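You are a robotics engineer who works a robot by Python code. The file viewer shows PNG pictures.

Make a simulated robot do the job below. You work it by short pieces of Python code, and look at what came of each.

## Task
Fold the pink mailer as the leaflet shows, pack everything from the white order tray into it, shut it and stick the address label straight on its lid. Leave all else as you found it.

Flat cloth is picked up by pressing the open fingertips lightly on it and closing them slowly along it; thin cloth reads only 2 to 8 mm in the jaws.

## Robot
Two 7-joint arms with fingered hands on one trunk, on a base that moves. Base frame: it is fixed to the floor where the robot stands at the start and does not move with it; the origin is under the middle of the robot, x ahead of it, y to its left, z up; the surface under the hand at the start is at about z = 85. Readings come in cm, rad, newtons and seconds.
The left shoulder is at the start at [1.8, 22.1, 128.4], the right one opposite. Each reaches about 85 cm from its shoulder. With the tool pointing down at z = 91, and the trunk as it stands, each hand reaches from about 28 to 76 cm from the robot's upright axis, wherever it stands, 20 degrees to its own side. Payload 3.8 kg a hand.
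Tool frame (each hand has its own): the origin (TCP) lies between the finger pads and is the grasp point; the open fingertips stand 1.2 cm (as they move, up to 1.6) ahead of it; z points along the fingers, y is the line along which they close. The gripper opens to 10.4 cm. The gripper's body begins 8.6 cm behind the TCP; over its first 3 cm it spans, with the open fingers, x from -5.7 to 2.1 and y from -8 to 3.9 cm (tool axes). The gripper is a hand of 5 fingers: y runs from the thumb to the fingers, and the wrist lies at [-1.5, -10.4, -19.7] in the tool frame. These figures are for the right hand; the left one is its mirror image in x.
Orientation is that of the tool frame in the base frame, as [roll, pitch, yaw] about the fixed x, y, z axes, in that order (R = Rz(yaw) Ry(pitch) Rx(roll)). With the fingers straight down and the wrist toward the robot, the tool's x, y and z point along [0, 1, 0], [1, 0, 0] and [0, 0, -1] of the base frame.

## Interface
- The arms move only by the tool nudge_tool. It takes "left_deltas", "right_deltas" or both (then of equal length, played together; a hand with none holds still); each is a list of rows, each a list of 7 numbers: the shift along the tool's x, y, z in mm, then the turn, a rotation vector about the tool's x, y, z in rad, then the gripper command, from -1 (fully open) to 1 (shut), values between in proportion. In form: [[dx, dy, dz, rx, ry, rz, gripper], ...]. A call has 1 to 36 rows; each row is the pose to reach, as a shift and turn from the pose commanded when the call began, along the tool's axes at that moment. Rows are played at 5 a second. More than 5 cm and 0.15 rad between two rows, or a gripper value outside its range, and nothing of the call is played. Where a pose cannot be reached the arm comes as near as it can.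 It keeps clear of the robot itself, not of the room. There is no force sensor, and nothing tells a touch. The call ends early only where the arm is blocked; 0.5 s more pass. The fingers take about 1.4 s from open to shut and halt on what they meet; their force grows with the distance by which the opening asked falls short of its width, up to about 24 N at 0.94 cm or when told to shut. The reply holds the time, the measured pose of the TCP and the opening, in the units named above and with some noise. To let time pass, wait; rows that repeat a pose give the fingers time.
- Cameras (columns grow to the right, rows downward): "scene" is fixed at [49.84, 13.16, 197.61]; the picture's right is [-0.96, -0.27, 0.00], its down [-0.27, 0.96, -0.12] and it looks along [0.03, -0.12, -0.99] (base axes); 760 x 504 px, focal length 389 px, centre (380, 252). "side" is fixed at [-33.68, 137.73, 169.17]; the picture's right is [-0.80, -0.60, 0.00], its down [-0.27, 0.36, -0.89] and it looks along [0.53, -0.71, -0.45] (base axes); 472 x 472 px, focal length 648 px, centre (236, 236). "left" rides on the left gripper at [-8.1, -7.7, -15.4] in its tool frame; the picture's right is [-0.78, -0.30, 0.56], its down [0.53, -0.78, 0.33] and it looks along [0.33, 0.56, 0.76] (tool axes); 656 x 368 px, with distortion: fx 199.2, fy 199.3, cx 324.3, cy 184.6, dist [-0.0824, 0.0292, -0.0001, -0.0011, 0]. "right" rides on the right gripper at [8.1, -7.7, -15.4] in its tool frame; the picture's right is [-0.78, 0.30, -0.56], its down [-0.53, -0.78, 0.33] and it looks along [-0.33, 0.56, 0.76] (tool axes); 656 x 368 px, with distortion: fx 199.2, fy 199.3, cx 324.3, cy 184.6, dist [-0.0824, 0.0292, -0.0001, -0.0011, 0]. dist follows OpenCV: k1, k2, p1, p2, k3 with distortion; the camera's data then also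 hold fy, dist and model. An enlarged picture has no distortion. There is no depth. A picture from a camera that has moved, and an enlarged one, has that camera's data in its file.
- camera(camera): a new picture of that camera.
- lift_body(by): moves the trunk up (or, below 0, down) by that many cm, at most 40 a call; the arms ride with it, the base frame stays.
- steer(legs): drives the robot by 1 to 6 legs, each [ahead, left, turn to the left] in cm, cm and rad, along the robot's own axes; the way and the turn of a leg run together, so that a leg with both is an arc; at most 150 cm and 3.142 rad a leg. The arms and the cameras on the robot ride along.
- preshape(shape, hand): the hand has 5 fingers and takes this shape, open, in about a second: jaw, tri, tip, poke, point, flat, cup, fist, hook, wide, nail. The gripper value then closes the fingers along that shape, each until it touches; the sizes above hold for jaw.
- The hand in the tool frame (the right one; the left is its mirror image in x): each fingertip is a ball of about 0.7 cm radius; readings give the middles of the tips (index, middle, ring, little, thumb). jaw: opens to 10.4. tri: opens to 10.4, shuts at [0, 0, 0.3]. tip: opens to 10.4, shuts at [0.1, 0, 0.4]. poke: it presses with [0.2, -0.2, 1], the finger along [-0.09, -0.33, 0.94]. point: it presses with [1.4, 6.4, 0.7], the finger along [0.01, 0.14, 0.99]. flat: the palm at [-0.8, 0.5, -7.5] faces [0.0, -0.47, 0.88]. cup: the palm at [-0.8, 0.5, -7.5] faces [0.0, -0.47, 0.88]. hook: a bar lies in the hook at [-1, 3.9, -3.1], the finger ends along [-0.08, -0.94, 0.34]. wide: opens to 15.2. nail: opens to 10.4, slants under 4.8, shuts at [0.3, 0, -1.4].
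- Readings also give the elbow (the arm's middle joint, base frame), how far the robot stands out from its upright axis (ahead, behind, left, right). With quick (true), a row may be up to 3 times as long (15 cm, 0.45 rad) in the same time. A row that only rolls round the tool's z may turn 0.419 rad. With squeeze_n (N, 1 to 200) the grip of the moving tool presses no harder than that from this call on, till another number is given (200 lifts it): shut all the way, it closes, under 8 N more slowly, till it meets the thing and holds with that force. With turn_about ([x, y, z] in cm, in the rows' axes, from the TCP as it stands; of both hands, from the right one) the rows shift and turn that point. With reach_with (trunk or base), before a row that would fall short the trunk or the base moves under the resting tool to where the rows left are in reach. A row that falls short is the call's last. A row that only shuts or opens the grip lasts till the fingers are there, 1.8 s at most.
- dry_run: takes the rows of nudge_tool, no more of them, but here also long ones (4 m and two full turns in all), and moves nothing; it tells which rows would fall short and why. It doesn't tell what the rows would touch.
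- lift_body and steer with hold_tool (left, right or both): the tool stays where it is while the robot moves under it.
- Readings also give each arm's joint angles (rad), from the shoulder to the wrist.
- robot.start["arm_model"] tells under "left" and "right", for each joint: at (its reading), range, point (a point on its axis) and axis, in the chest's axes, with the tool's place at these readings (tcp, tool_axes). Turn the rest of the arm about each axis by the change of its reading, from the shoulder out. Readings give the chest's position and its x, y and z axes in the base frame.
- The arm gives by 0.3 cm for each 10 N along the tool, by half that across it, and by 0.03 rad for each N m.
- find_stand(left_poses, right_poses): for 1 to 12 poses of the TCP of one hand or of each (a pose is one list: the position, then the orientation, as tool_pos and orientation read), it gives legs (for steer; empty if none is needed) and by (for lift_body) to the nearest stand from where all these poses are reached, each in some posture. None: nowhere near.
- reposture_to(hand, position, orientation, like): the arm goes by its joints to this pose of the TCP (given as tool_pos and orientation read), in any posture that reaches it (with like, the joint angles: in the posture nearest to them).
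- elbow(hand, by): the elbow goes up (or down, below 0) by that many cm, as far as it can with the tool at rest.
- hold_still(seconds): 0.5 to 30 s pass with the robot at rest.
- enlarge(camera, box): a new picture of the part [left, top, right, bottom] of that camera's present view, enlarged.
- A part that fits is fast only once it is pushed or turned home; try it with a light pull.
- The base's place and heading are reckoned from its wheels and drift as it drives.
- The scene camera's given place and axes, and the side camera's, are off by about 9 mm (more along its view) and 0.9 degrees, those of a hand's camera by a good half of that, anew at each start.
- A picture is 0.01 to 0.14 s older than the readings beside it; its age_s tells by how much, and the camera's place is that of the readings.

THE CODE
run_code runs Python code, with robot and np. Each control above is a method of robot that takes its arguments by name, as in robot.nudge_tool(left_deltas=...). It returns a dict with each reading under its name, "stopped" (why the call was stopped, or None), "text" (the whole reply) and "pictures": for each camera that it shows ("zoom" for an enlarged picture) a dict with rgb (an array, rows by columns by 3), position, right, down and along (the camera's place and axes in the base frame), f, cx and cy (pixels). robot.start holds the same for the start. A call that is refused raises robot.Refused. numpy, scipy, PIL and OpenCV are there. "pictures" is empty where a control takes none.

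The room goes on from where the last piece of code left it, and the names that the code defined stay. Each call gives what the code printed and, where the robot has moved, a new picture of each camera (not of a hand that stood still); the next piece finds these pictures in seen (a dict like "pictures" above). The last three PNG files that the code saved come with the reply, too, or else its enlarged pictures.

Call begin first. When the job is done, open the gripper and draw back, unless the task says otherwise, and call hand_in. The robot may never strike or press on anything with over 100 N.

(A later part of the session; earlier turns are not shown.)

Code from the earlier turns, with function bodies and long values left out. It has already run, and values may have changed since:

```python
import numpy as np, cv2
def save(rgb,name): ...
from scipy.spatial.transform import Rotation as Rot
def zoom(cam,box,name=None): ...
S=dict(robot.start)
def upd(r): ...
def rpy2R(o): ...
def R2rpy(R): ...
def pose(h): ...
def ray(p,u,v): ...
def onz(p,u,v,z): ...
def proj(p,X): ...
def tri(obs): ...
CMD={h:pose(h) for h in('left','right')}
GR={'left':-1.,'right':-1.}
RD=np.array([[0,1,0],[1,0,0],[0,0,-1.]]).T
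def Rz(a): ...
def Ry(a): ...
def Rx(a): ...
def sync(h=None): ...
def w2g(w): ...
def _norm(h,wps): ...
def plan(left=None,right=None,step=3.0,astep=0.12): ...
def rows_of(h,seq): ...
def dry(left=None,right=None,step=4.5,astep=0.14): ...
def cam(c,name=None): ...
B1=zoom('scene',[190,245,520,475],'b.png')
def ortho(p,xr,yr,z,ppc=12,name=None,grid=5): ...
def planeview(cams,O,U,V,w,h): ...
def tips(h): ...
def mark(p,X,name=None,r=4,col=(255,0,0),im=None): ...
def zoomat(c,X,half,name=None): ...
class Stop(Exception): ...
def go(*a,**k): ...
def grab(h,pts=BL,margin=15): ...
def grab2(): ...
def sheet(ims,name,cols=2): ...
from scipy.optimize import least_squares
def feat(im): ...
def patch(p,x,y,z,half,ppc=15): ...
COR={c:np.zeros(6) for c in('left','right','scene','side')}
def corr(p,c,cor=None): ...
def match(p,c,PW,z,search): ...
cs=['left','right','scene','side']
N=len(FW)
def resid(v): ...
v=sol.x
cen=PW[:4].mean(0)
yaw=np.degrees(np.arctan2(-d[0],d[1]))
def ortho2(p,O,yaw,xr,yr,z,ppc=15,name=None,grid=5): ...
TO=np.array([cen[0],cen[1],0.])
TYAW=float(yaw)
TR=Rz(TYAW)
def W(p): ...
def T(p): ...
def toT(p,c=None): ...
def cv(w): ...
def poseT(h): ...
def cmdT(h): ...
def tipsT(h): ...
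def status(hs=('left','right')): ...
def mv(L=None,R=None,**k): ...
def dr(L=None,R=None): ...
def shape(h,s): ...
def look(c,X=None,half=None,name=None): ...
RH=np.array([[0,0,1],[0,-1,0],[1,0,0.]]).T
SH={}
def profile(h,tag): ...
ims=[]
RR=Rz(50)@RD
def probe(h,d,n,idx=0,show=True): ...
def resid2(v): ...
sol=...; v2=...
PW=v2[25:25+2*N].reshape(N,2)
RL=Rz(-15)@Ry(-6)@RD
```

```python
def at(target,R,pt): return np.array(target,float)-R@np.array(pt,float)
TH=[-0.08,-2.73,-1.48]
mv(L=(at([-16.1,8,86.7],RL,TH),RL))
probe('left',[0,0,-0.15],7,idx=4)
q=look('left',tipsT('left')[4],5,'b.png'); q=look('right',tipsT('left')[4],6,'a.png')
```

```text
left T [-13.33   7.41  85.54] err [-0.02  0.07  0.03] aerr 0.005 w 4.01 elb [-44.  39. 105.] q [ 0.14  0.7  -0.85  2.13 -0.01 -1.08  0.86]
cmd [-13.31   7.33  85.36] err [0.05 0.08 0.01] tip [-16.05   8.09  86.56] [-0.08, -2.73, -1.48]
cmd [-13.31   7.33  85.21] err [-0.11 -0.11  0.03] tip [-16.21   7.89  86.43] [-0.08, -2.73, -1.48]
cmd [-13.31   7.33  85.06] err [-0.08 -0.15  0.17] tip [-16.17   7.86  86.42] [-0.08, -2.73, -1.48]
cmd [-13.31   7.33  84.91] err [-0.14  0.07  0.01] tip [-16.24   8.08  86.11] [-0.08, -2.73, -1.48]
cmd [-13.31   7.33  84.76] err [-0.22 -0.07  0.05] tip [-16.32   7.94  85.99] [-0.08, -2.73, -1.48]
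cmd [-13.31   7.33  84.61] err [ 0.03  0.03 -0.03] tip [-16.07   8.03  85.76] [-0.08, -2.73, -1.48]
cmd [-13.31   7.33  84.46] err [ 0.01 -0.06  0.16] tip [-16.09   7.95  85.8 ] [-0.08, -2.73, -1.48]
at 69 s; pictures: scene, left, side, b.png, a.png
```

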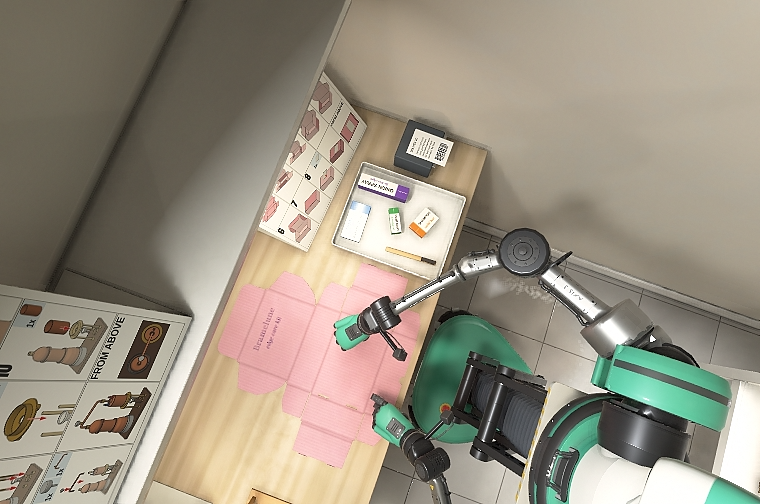

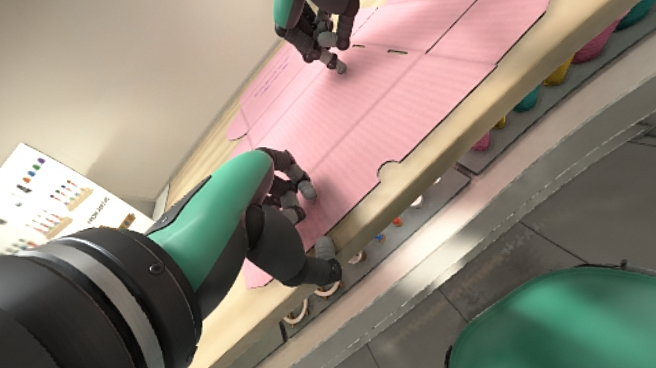

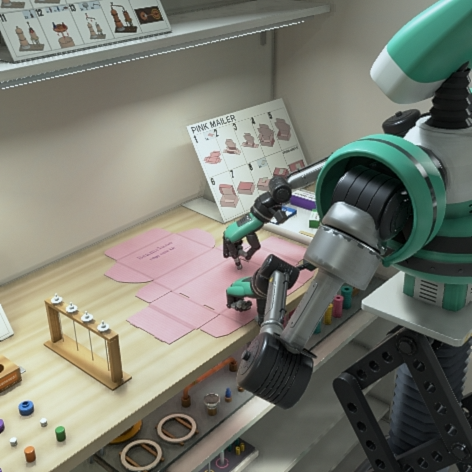

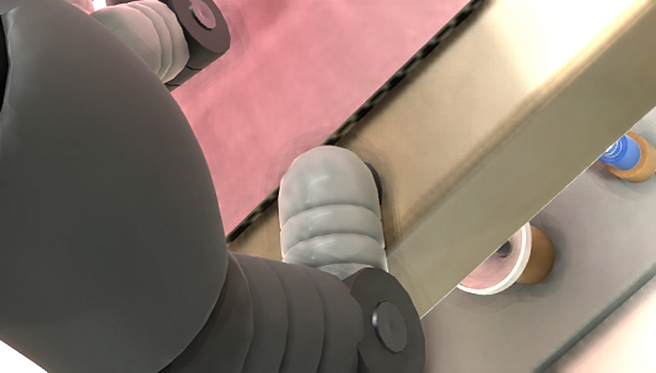

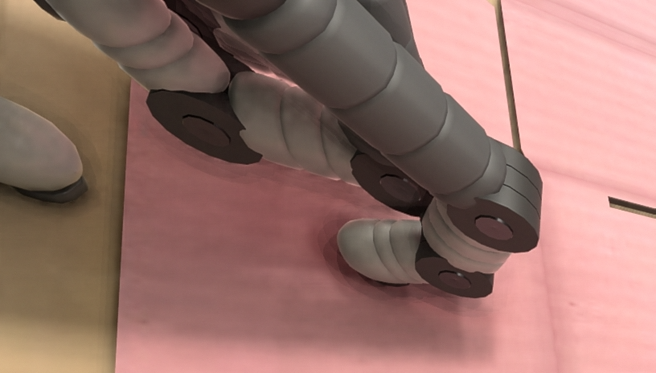

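```python
probe('left',[0,0,-0.12],1,idx=4)
probe('left',[0.3,0,0],4,idx=4)
q=look('left',tipsT('left')[4],5,'b.png'); q=look('right',tipsT('left')[4],6,'a.png')
```

```text
cmd [-13.31   7.33  84.34] err [-0.15 -0.06  0.19] tip [-16.2    7.94  85.8 ] [-0.08, -2.67, -1.55]
cmd [-13.01   7.33  84.34] err [-0.26 -0.11  0.25] tip [-16.15   7.82  85.79] [-0.18, -2.8, -1.5]
cmd [-12.71   7.33  84.34] err [-0.2  -0.11  0.18] tip [-15.79   7.82  85.73] [-0.18, -2.8, -1.5]
cmd [-12.41   7.33  84.34] err [-0.31 -0.03  0.23] tip [-15.6    7.9   85.79] [-0.18, -2.8, -1.5]
cmd [-12.11   7.33  84.34] err [-0.27 -0.08  0.35] tip [-15.26   7.85  85.9 ] [-0.18, -2.8, -1.5]
at 73 s; pictures: scene, left, side, b.png, a.png
```

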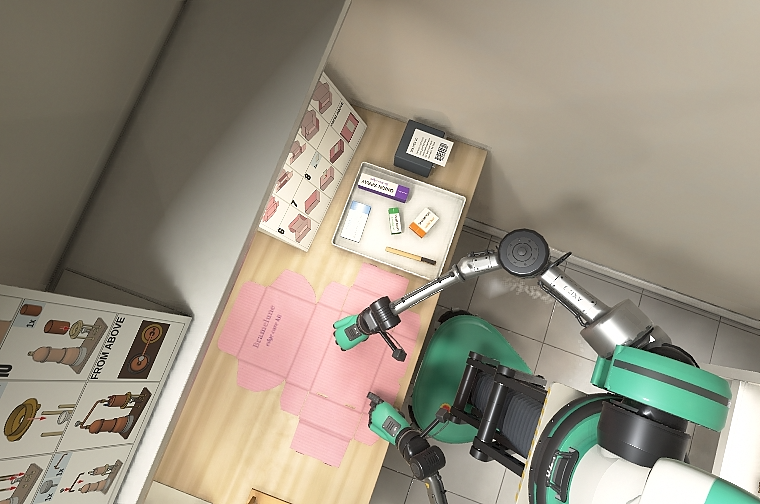

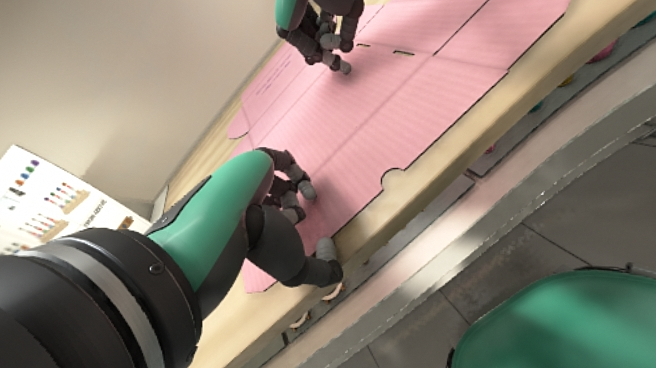

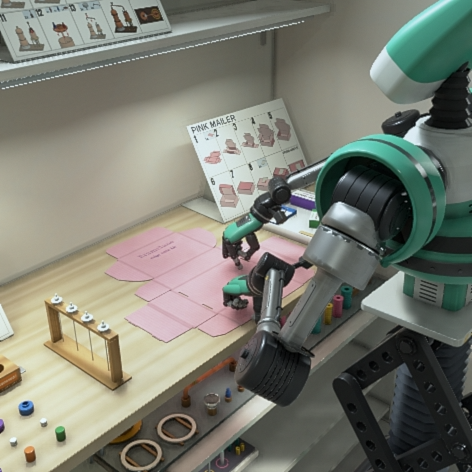

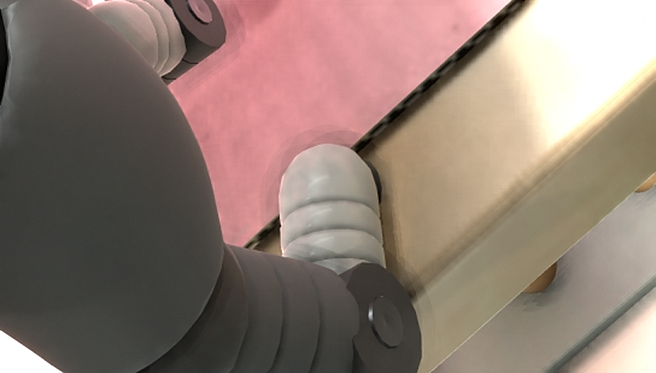

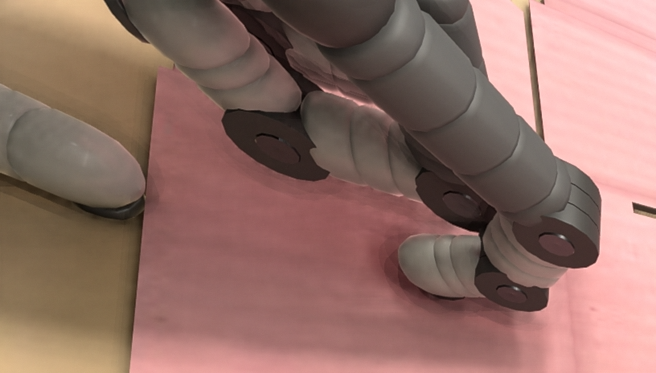

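```python
p,_=cmdT('left'); mv(L=[(p+[-0.8,0,0.3],None)],quiet=True)
mv(R=([2,-7,91],RR),quiet=True); shape('right','jaw')
RR=Rz(65)@RD
mv(R=[([2,-1,91],RR),([2,-1,86.6],RR)])
probe('right',[0,0,-0.2],4,idx=1); print(tipsT('right'))
p,_=cmdT('left'); mv(L=[(p+[0,0,-0.3],None)],quiet=True)
probe('left',[0.3,0,0],5,idx=4)
q=look('left',tipsT('left')[4],5,'b.png'); q=look('right',tipsT('left')[4],6,'a.png')
```

```text
right T [ 2.1  -0.82 86.69] err [0.1  0.18 0.09] aerr 0.003 w 10.4 elb [-24. -32. 118.] q [ 1.25  0.41 -1.69  1.2   1.66 -0.62 -0.5 ]
cmd [ 2.  -1.  86.4] err [0.12 0.13 0.22] tip [ 5.62  3.98 86.15] [-1.12, 5.87, 0.46]
cmd [ 2.  -1.  86.2] err [0.1  0.11 0.29] tip [ 5.59  3.96 86.04] [-1.12, 5.87, 0.46]
cmd [ 2. -1. 86.] err [0.13 0.12 0.45] tip [ 5.63  3.97 86.03] [-1.12, 5.87, 0.46]
cmd [ 2.  -1.  85.8] err [0.17 0.21 0.5 ] tip [ 5.66  4.06 85.91] [-1.12, 5.87, 0.46]
[[ 4.06  4.73 86.05]
 [ 5.66  4.06 85.91]
 [ 7.15  3.37 86.37]
 [ 8.5   2.56 88.33]
 [-0.33 -6.11 86.04]]
cmd [-12.61   7.33  84.34] err [-0.24 -0.17  0.27] tip [-15.61   7.78  85.94] [-0.13, -2.67, -1.61]
cmd [-12.31   7.33  84.34] err [-0.16 -0.1   0.25] tip [-15.42   7.85  85.83] [-0.17, -2.87, -1.54]
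cmd [-12.01   7.33  84.34] err [-0.2  -0.07  0.26] tip [-15.13   7.92  85.76] [-0.13, -2.86, -1.46]
cmd [-11.71   7.33  84.34] err [-0.14 -0.03  0.16] tip [-14.76   7.91  85.68] [-0.17, -2.84, -1.47]
cmd [-11.41   7.33  84.34] err [-0.35 -0.02  0.2 ] tip [-14.67   7.93  85.72] [-0.17, -2.84, -1.47]
at 83 s; pictures: scene, right, left, side, b.png, a.png
```

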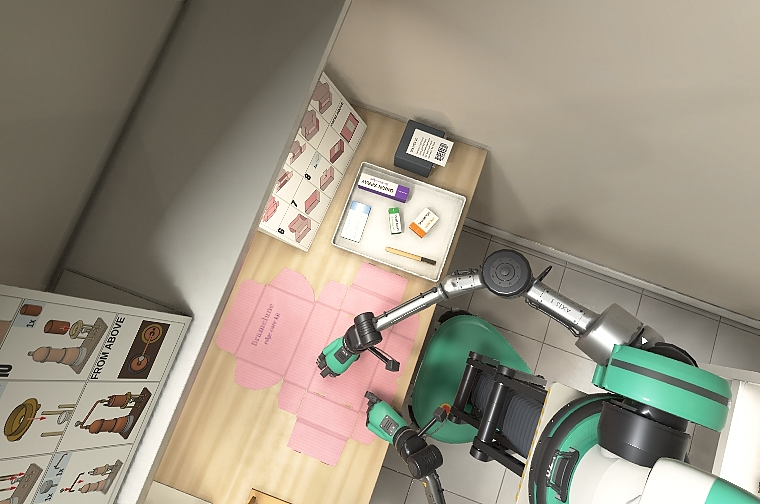

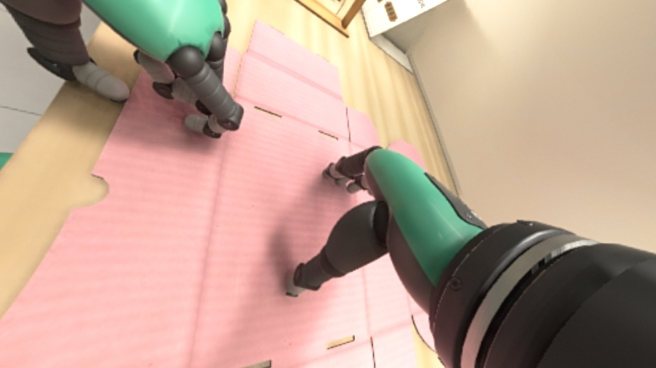

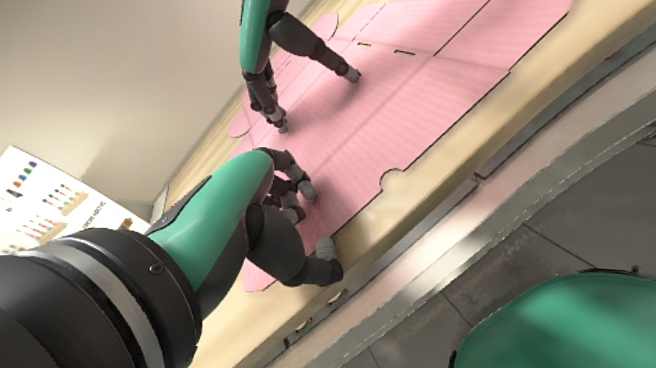

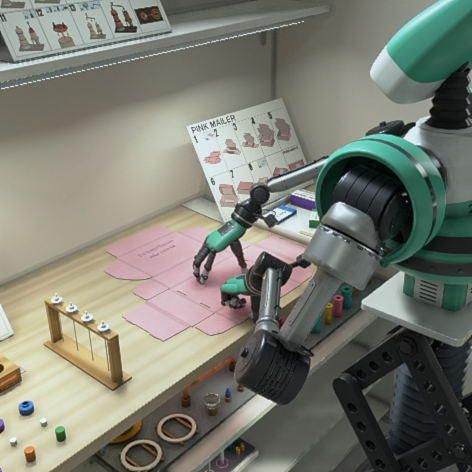

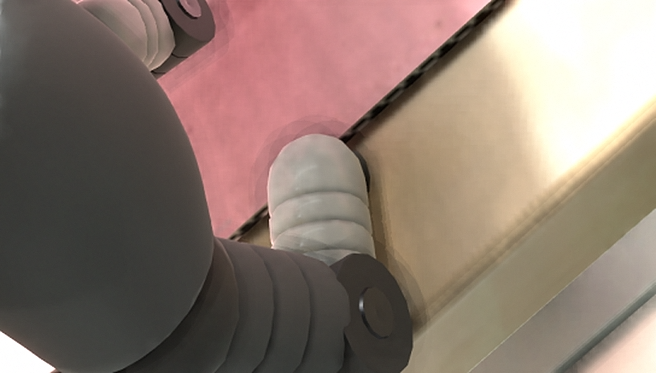

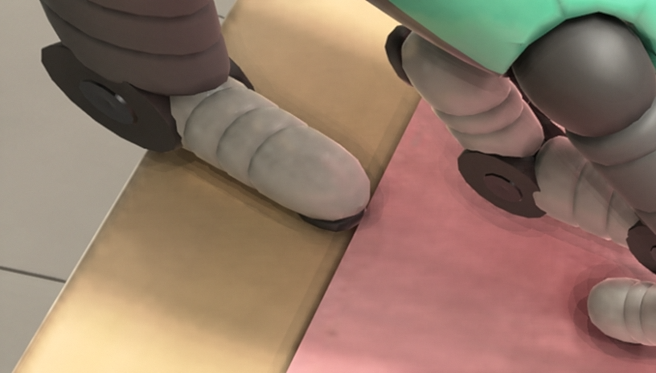

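```python
probe('right',[0,0,-0.2],1,idx=1)
p,_=cmdT('left'); mv(L=[(p+[0.15,0,0.3],None),(p+[0.3,0,0.6],None),(p+[0.45,0,1.0],None),(p+[0.6,0,1.4],None)])
print(tipsT('left')[4])
q=look('left',tipsT('left')[4],5,'b.png'); q=look('right',tipsT('left')[4],6,'a.png')
```

```text
cmd [ 2.  -1.  85.6] err [0.24 0.27 0.72] tip [ 5.74  4.13 86.01] [-1.1, 5.88, 0.42]
left T [-10.81   7.25  85.79] err [-0.   -0.09  0.05] aerr 0.006 w 3.82 elb [-43.  38. 104.] q [ 0.2   0.67 -0.84  2.06  0.05 -1.08  0.81]
[-13.29   7.58  87.13]
at 85 s; pictures: scene, left, side, b.png, a.png
```

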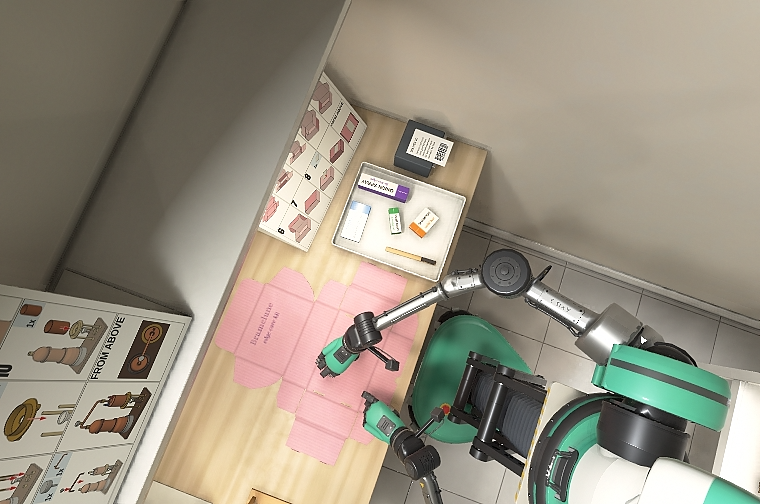

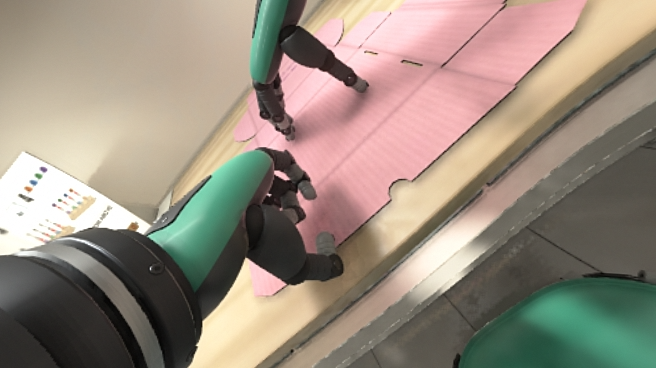

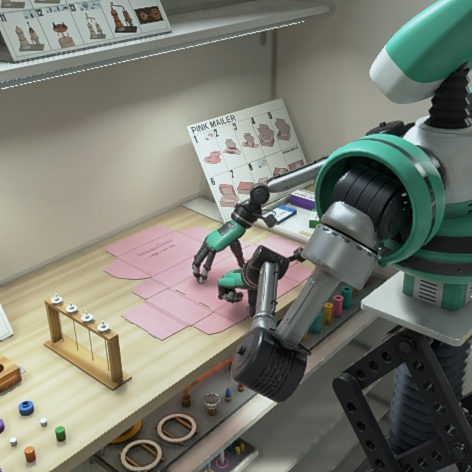

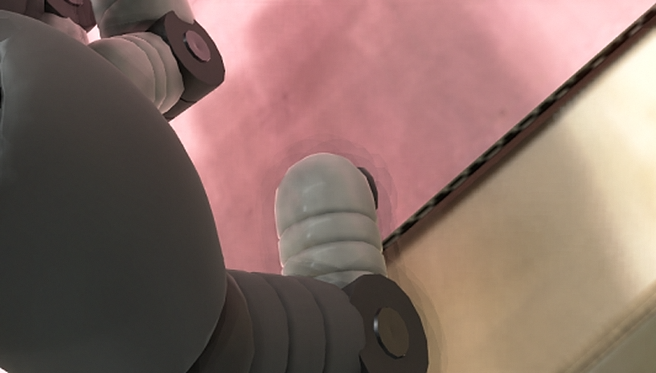

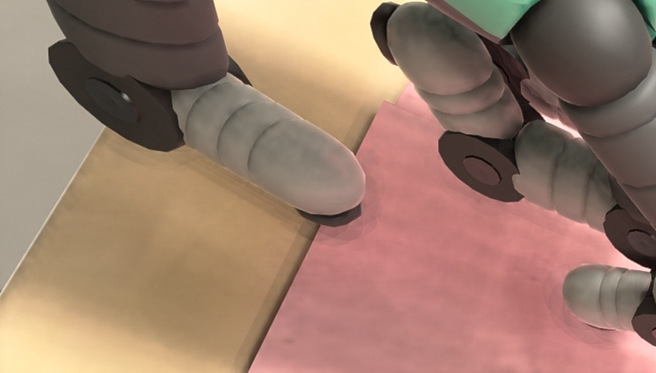

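```python
mv(L=[([-12.6,7.33,85.8],None),([-12.6,7.33,84.45],None)])
q=look('left',tipsT('left')[4],5,'c.png')
probe('left',[0.4,0,0],4,idx=4)
q=look('left',tipsT('left')[4],5,'b.png'); q=look('right',tipsT('left')[4],6,'a.png')
```

```text
left T [-12.65   7.34  84.57] err [-0.05  0.01  0.12] aerr 0.008 w 3.88 elb [-44.  39. 105.] q [ 0.15  0.69 -0.86  2.08 -0.01 -1.05  0.86]
cmd [-12.2    7.33  84.45] err [-0.07 -0.04  0.15] tip [-15.17   7.92  85.75] [-0.16, -2.83, -1.46]
cmd [-11.8    7.33  84.45] err [-0.14 -0.16  0.21] tip [-14.84   7.79  85.82] [-0.16, -2.83, -1.46]
cmd [-11.4    7.33  84.45] err [-0.24 -0.02  0.22] tip [-14.54   7.94  85.83] [-0.16, -2.83, -1.46]
cmd [-11.     7.33  84.45] err [-0.35  0.06  0.17] tip [-14.24   8.01  85.83] [-0.16, -2.81, -1.5]
at 88 s; pictures: scene, left, side, c.png, b.png, a.png
```

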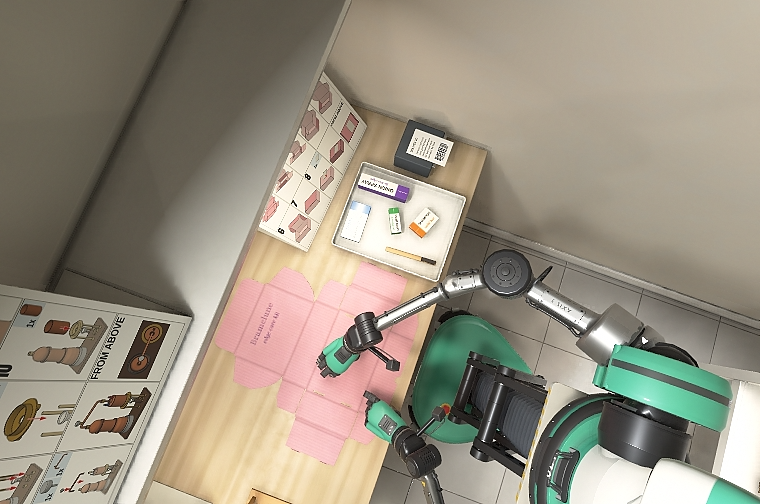

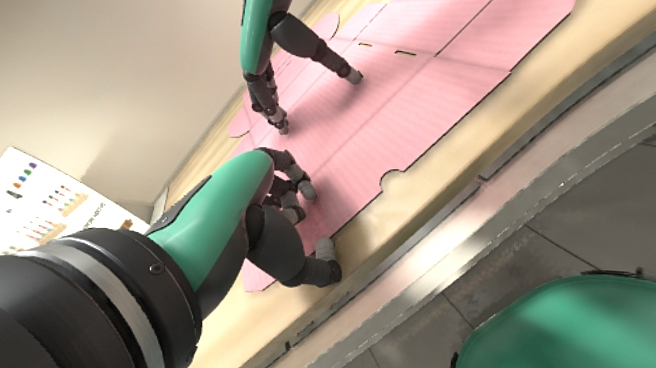

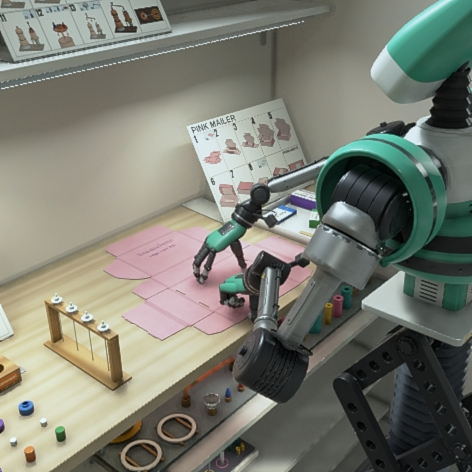

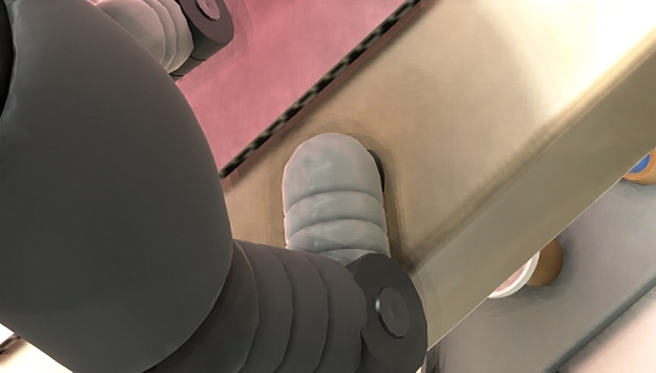

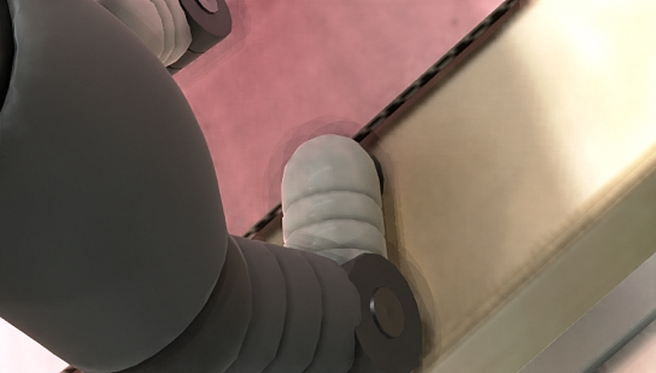

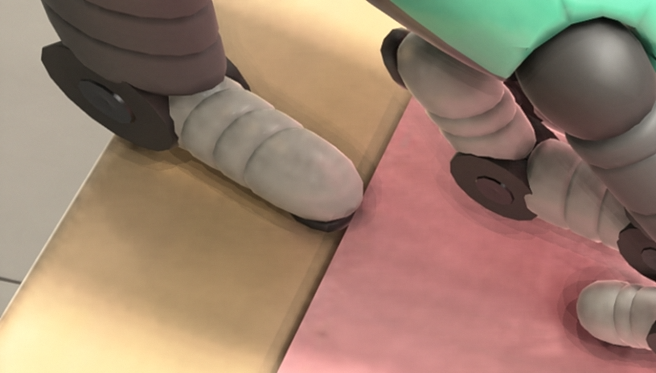

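```python
p,_=cmdT('left'); mv(L=[(p+[0.03,0,0.3],None),(p+[0.06,0,0.6],None),(p+[0.1,0,1.0],None),(p+[0.2,0,1.4],None)])
print(tipsT('left')[4])
q=look('left',tipsT('left')[4],5,'b.png'); q=look('right',tipsT('left')[4],6,'a.png')
```

```text
left T [-10.89   7.41  85.95] err [-0.09  0.08  0.1 ] aerr 0.004 w 3.86 elb [-43.  38. 105.] q [ 0.2   0.67 -0.84  2.06  0.05 -1.07  0.82]
[-13.67   7.94  87.22]
at 90 s; pictures: scene, left, side, b.png, a.png
```

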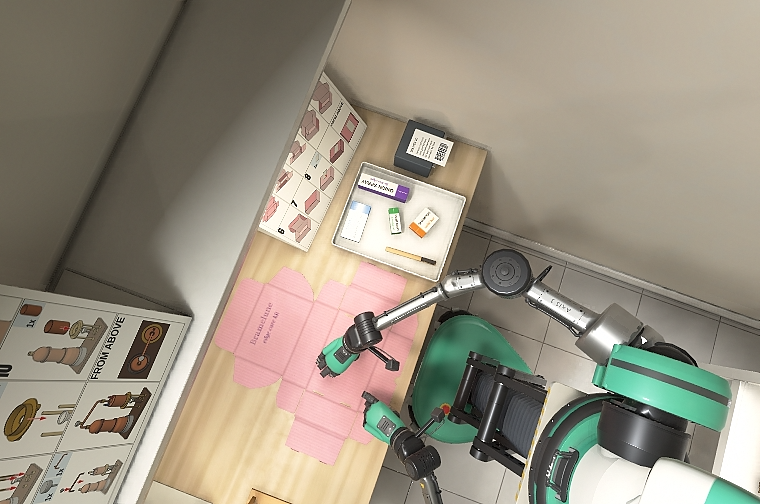

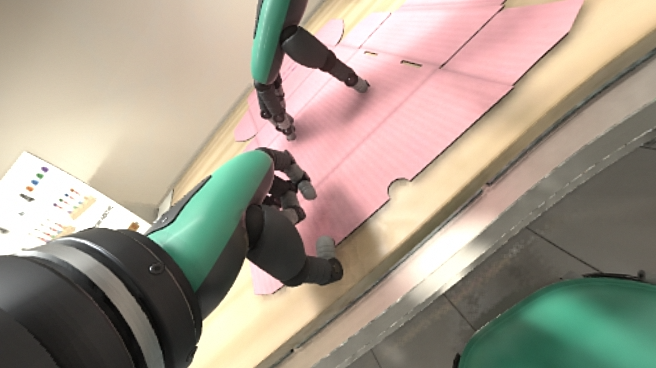

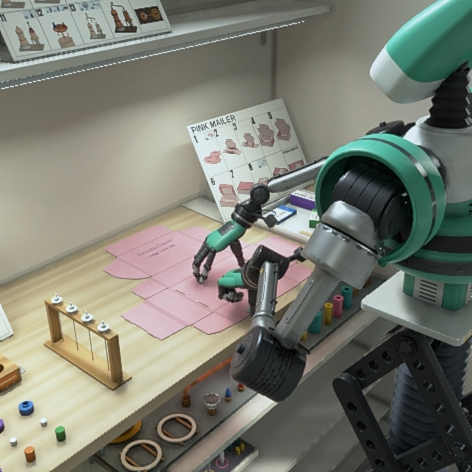

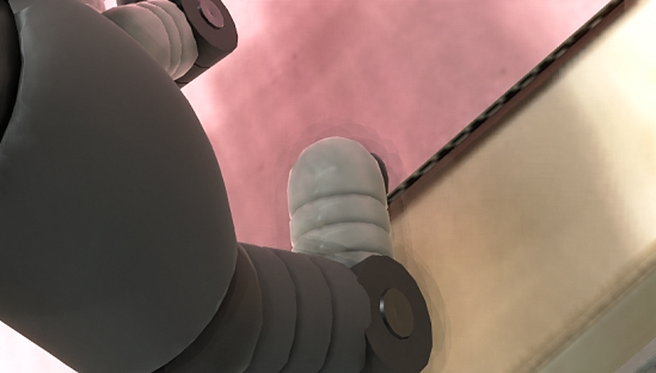

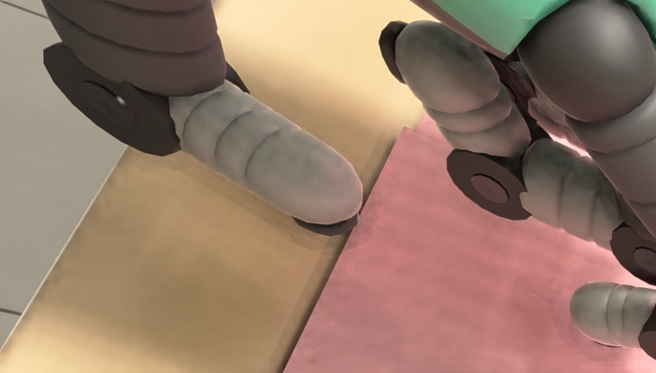

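```python
mv(L=[([-14,9,92],None),([-10,24,104],RD)],quiet=True)
ZB=85.17
FT=T(np.c_[PW,np.zeros(len(PW))])[:,:2]   # features in blank frame
B1T=toT(B1)
def patchR(p,c,ang,z,half,ppc=15):
    n=int(half*ppc); g=np.arange(-n,n+1)/ppc; Y,X=np.meshgrid(-g,-g)
    P=np.stack([X.ravel(),Y.ravel(),np.zeros(X.size)],1)@Rz(ang).T+[c[0],c[1],z]
    if np.any((P-p['position'])@p['along']<=1): return None
    uv=proj(p,P).astype(np.float32); H,W_=p['rgb'].shape[:2]
    if ((uv[:,0]>0)&(uv[:,0]<W_-1)&(uv[:,1]>0)&(uv[:,1]<H-1)).mean()<0.85: return None
    return cv2.remap(np.asarray(p['rgb']).astype(np.uint8),uv[:,0].reshape(X.shape),uv[:,1].reshape(X.shape),cv2.INTER_LINEAR,borderMode=cv2.BORDER_REPLICATE)
TM2=[feat(patchR(B1T,f,0,ZB,2.0)) for f in FT]
BX=np.array([0.,0.,0.])
def Bp(p,B=None):
    B=BX if B is None else B
    return np.array(p,float)@Rz(B[2]).T+[B[0],B[1],0]
def locate(q,guess,idx=None,search=2.5,thr=0.8):
    g=np.array(guess,float); qs=q if isinstance(q,list) else [q]
    for it in range(3):
        A_=[];B_=[]
        for q in qs:
          for i in (range(len(FT)) if idx is None else idx):
            c=Bp([*FT[i],0],g); im=patchR(q,c,g[2],ZB,2.0+search)
            if im is None: continue
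            res=cv2.matchTemplate(feat(im),TM2[i],cv2.TM_CCOEFF_NORMED); _,mx,_,(cx,cy)=cv2.minMaxLoc(res)
            if mx<thr: continue
            n=(res.shape[0]-1)/2; A_.append(FT[i]); B_.append((c+Rz(g[2])@[-(cy-n)/15,-(cx-n)/15,0])[:2])
        if len(A_)<2: print('too few',len(A_)); return g
        A_=np.array(A_);B_=np.array(B_)
        f=lambda b:(Bp(np.c_[A_,np.zeros(len(A_))],b)[:,:2]-B_).ravel()
        s=least_squares(f,g,loss='cauchy',f_scale=0.15); g=s.x; search=1.2
    print('located',g,'n',len(A_),'med',np.median(abs(s.fun)).round(3)); return g
def top(name='a.png',c=(8,0),half=42): return look('scene',[c[0],c[1],85],half,name)
q=top(); BX=locate(q,[0.8,0,-4])
p,R=cmdT('right')
Rn=Rz(-BX[2]); tgt=np.array([-5.0,1.0,0])
pn=Rn@(p-[BX[0],BX[1],0])+tgt
mv(R=[(pn,Rn@R)],step=0.7)
q=top(); BX=locate(q,[-5,1,0],search=4)
```

```text
located [ 1.26 -0.14 -2.34] n 22 med 0.002
right T [-3.89  0.46 86.3 ] err [0.33 0.28 0.7 ] aerr 0.026 w 9.52 elb [-25. -35. 119.] q [ 1.26  0.51 -1.78  1.47  1.46 -0.52 -0.26]
located [-4.91  0.74 11.25] n 3 med 0.417
at 95 s; pictures: scene, right, left, side, a.png
```

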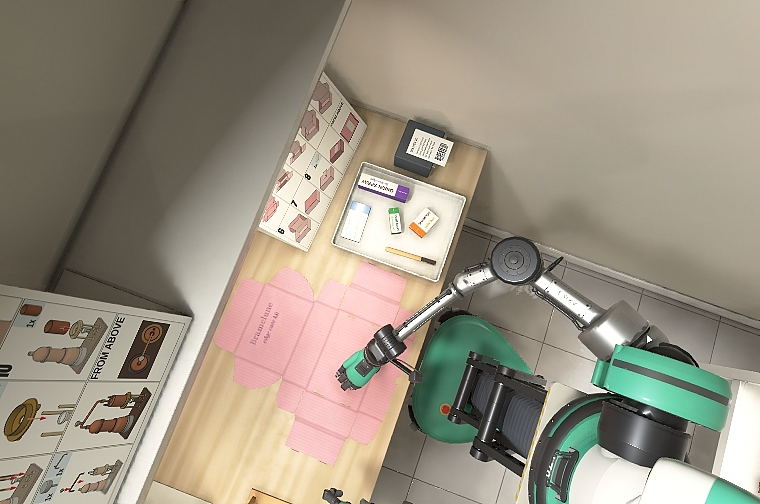

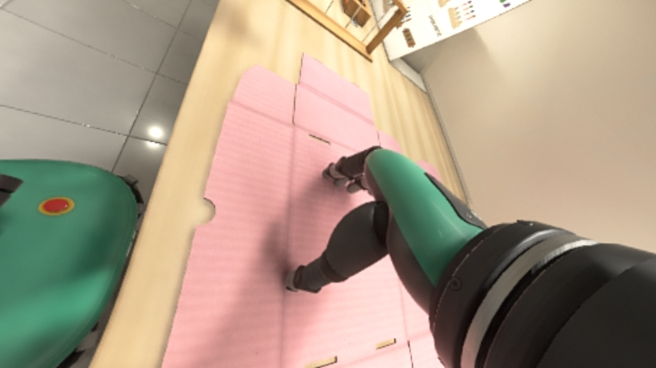

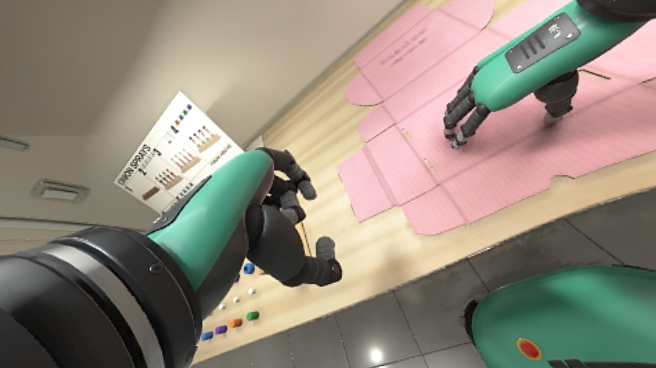

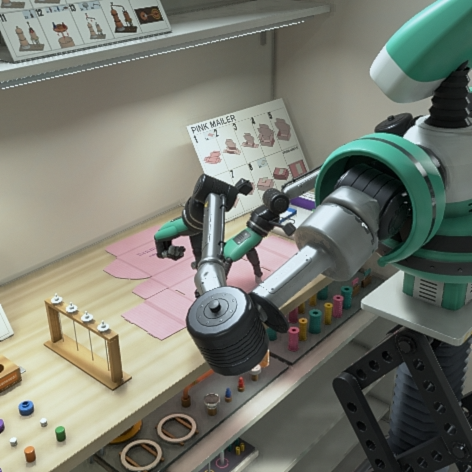

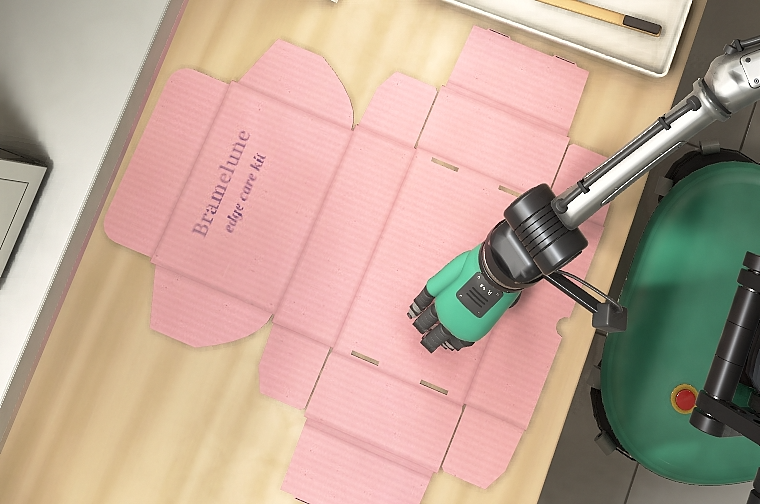

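```python
p,R=cmdT('right'); mv(R=[(p+[0,0,5],None),([-8,-16,98],RD)],L=[(None,None),([-8,16,98],RD)],step=4)
shape('left','flat'); shape('right','flat'); upd(robot.hold_still(seconds=1))
print(S['left_fingertips'],S['right_fingertips'])
q=top(); BX=locate(q,[1.26,-0.14,-2.3])
```

```text
left T [-8.11 15.95 97.98] err [-0.11 -0.05 -0.02] aerr 0.008 w 4.01 elb [-39.  42. 109.] q [ 0.39  0.84 -0.63  2.24  0.43 -1.47  0.9 ]
right T [ -7.98 -15.78  98.04] err [0.02 0.22 0.04] aerr 0.007 w 10.45 elb [-33. -46. 124.] q [ 1.34  1.04 -1.64  2.21  0.65 -1.21  1.35]
[[-1.16, 9.64, -2.56], [1.09, 10.62, -1.91], [3.18, 9.48, -2.05], [5.5, 7.47, -3.59], [-4.15, 5.59, -4.75]] [[1.18, 9.56, -2.42], [-1.06, 10.59, -2.15], [-3.29, 9.78, -2.35], [-5.37, 7.27, -3.31], [4.15, 5.64, -4.71]]
located [ 1.2  -0.14 -2.31] n 19 med 0.005
at 103 s; pictures: scene, right, left, side, a.png
```

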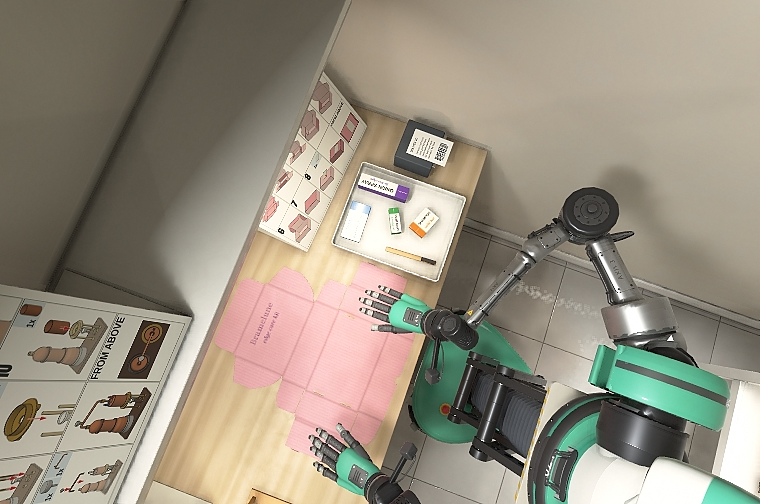

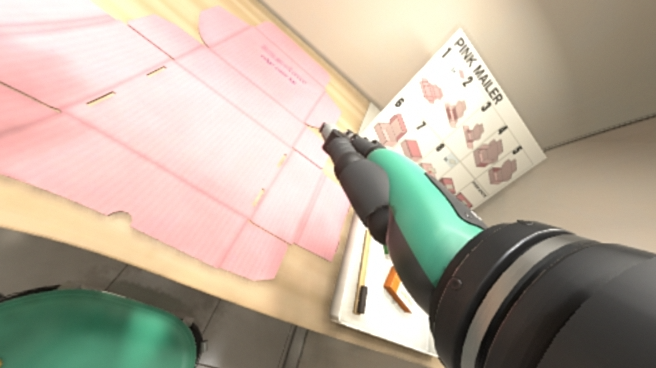

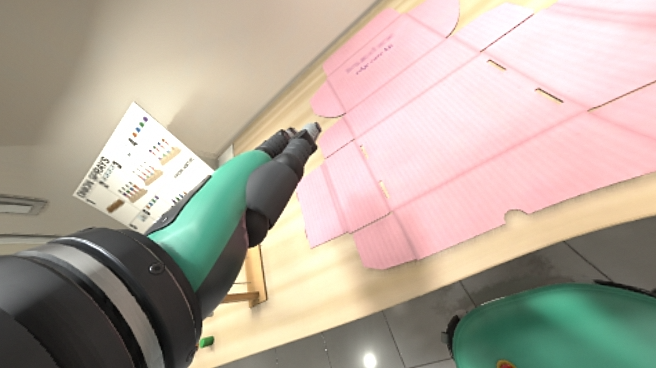

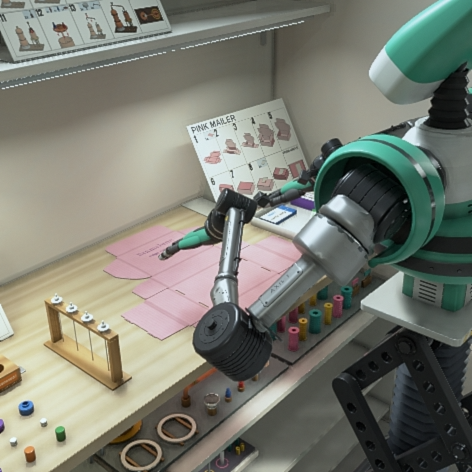

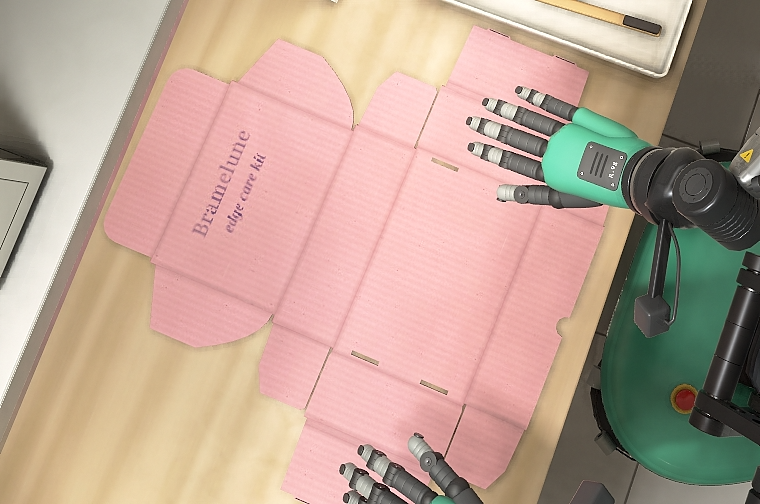

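```python
mv(L=([-6,14,84.6],RD),R=([-6,-14,84.5],RD))
for i in range(3):
    pl,_=cmdT('left'); pr_,_=cmdT('right')
    mv(L=(pl+[0,0,-0.35],None),R=(pr_+[0,0,-0.35],None)); print(tipsT('left')[:3,2],tipsT('right')[:3,2])
pl,_=cmdT('left'); pr_,_=cmdT('right')
mv(L=(pl+[-2.6,0,0],None),R=(pr_+[-1.5,0,0],None),step=0.6)
q=top(); BX=locate(q,[0,0,-1],search=2.5)
```

```text
left T [-6.   14.04 84.62] err [0.   0.04 0.02] aerr 0.009 w 0.0 elb [-40.  39. 106.] q [ 0.3   0.68 -0.78  1.91  0.17 -1.16  0.92]
right T [ -5.98 -13.76  84.73] err [0.02 0.24 0.23] aerr 0.007 w 0.0 elb [-31. -42. 118.] q [ 1.14  0.81 -1.76  1.87  0.37 -1.02  1.5 ]
left T [-5.97 13.98 84.31] err [ 0.03 -0.02  0.06] aerr 0.009 w 0.0 elb [-40.  38. 106.] q [ 0.3   0.68 -0.78  1.9   0.16 -1.16  0.92]
right T [ -5.92 -13.87  84.33] err [0.08 0.13 0.18] aerr 0.007 w 0.0 elb [-31. -42. 118.] q [ 1.13  0.81 -1.76  1.87  0.36 -1.02  1.51]
[86.93 86.27 86.4 ] [86.89 86.51 86.7 ]
left T [-6.   13.9  83.93] err [ 0.   -0.1   0.03] aerr 0.009 w 0.0 elb [-40.  38. 106.] q [ 0.3   0.68 -0.78  1.89  0.16 -1.15  0.92]
right T [ -5.89 -13.71  83.97] err [0.11 0.29 0.17] aerr 0.005 w 0.0 elb [-31. -42. 118.] q [ 1.12  0.81 -1.76  1.85  0.35 -1.01  1.51]
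[86.55 86.02 86.02] [86.53 86.15 86.34]
left T [-6.05 13.81 83.69] err [-0.05 -0.19  0.14] aerr 0.015 w 0.0 elb [-40.  38. 106.] q [ 0.29  0.67 -0.79  1.88  0.14 -1.14  0.93]
right T [ -6.01 -13.74  83.72] err [-0.01  0.26  0.27] aerr 0.011 w 0.0 elb [-30. -42. 117.] q [ 1.11  0.8  -1.76  1.85  0.34 -1.01  1.52]
[86.38 85.99 85.99] [86.35 85.94 86.17]
left T [-8.59 13.96 83.56] err [ 0.01 -0.04  0.01] aerr 0.016 w 0.0 elb [-42.  40. 106.] q [ 0.24  0.73 -0.8   1.97  0.11 -1.15  0.98]
right T [ -7.37 -13.88  83.73] err [0.13 0.12 0.28] aerr 0.011 w 0.0 elb [-31. -42. 117.] q [ 1.1   0.83 -1.77  1.9   0.31 -1.04  1.54]
located [ 0.91 -0.15 -2.13] n 17 med 0.005
at 108 s; pictures: scene, right, left, side, a.png
```

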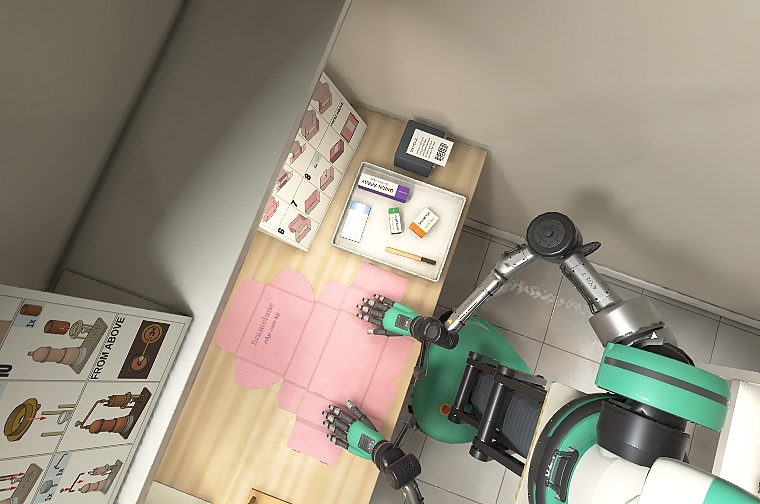

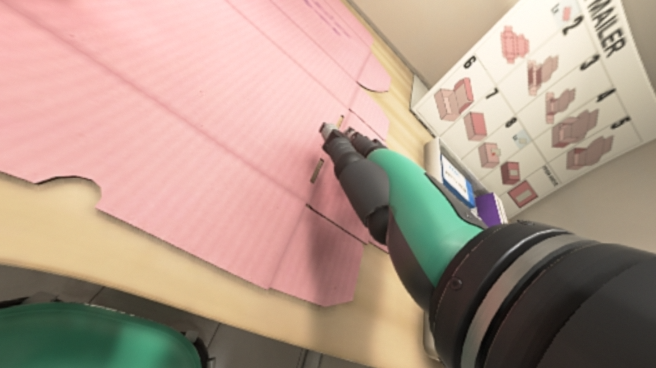

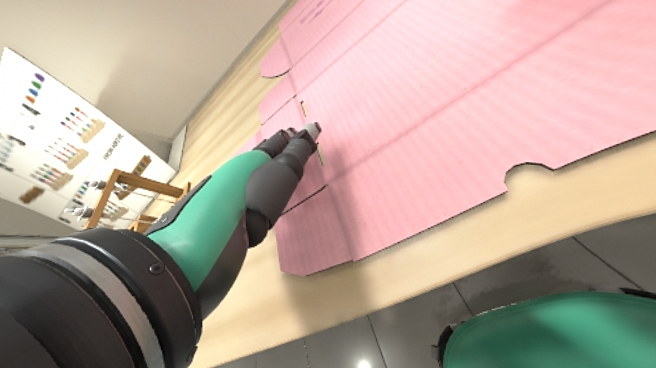

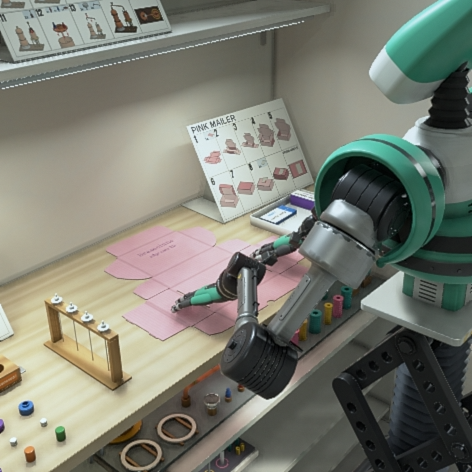

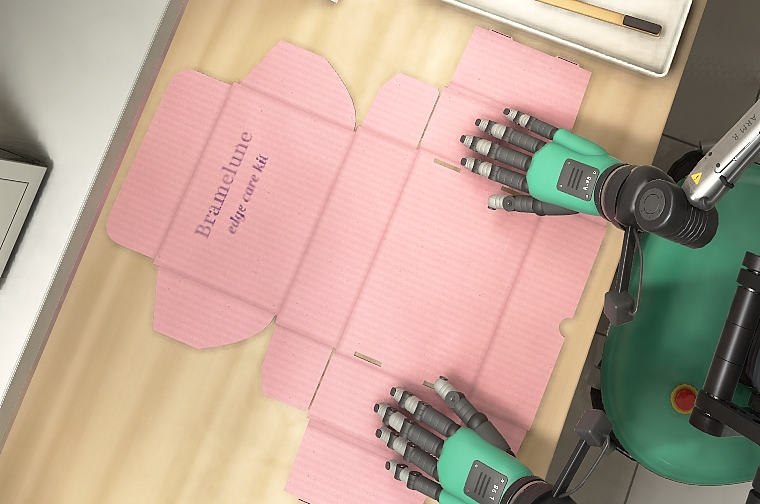

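```python
pl,_=cmdT('left'); pr_,_=cmdT('right')
mv(L=(pl+[0,0,10],None),R=(pr_+[0,0,10],None),quiet=True)
shape('left','tip'); shape('right','tip')
RL=Rz(-15)@Ry(-22)@RD; RR=Rz(15)@Ry(-22)@RD
mv(L=(at(Bp([9.0,22.5,90]),RL,[0,-5.9,0.2]),RL,-0.8),R=(at(Bp([9.0,-22.5,90]),RR,[0,-5.9,0.2]),RR,-0.8))
tl=np.array(S['left_fingertips'][4]); tr=np.array(S['right_fingertips'][4]); print(tl,tr)
OFF={'left':np.array([-0.05,0,0.05]),'right':np.array([0.05,0.18,0.18])}
CMD['left']=(CMD['left'][0]+TR@OFF['left'],CMD['left'][1]); CMD['right']=(CMD['right'][0]+TR@OFF['right'],CMD['right'][1])
mv(L=(at(Bp([9.0,22.5,86.3]),RL,tl),RL),R=(at(Bp([9.0,-22.5,86.3]),RR,tr),RR))
mv(L=(at(Bp([9.0,22.5,85.7]),RL,tl),RL),R=(at(Bp([9.0,-22.5,85.7]),RR,tr),RR)); print(tipsT('left')[4],tipsT('right')[4])
mv(L=(at([6.5,22.3,85.7],RL,tl),RL),R=(at([6.5,-22.7,85.7],RR,tr),RR),step=0.7)
q=top(); BX=locate(q,[-1.5,0,0],search=2.5)
```

```text
left T [15.76 20.49 92.38] err [-0.2  -0.11 -0.02] aerr 0.005 w 9.28 elb [-31.  37. 111.] q [ 0.72  0.62 -0.78  1.27  0.64 -0.5   0.27]
right T [ 14.43 -21.35  92.58] err [0.15 0.23 0.18] aerr 0.002 w 9.4 elb [-29. -41. 120.] q [ 1.24  0.77 -1.67  1.31  0.36 -0.31  1.18]
[ 0.03 -5.57  0.37] [ 0.   -5.53  0.32]
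left T [15.55 20.57 88.69] err [-0.04 -0.1  -0.04] aerr 0.002 w 9.28 elb [-31.  36. 109.] q [ 0.69  0.59 -0.79  1.18  0.63 -0.41  0.25]
right T [ 14.   -21.57  88.63] err [ 0.1   0.11 -0.04] aerr 0.004 w 9.4 elb [-29. -40. 117.] q [ 1.11  0.73 -1.58  1.23  0.24 -0.26  1.22]
left T [15.51 20.55 88.19] err [-0.08 -0.12  0.06] aerr 0.003 w 9.28 elb [-31.  36. 109.] q [ 0.69  0.58 -0.8   1.16  0.63 -0.4   0.24]
right T [ 13.98 -21.74  88.13] err [ 0.08 -0.06  0.06] aerr 0.004 w 9.41 elb [-29. -40. 117.] q [ 1.1   0.72 -1.57  1.21  0.23 -0.26  1.22]
[10.67 21.89 85.76] [  9.13 -23.02  85.78]
left T [11.43 20.96 88.16] err [ 0.08 -0.01  0.03] aerr 0.004 w 9.57 elb [-35.  38. 108.] q [ 0.53  0.66 -0.7   1.38  0.51 -0.45  0.36]
right T [ 11.44 -21.38  88.1 ] err [0.11 0.03 0.03] aerr 0.003 w 9.36 elb [-31. -42. 116.] q [ 1.03  0.79 -1.5   1.35  0.16 -0.32  1.24]
located [-1.4  -0.29 -0.15] n 21 med 0.002
at 118 s; pictures: scene, right, left, side, a.png
```

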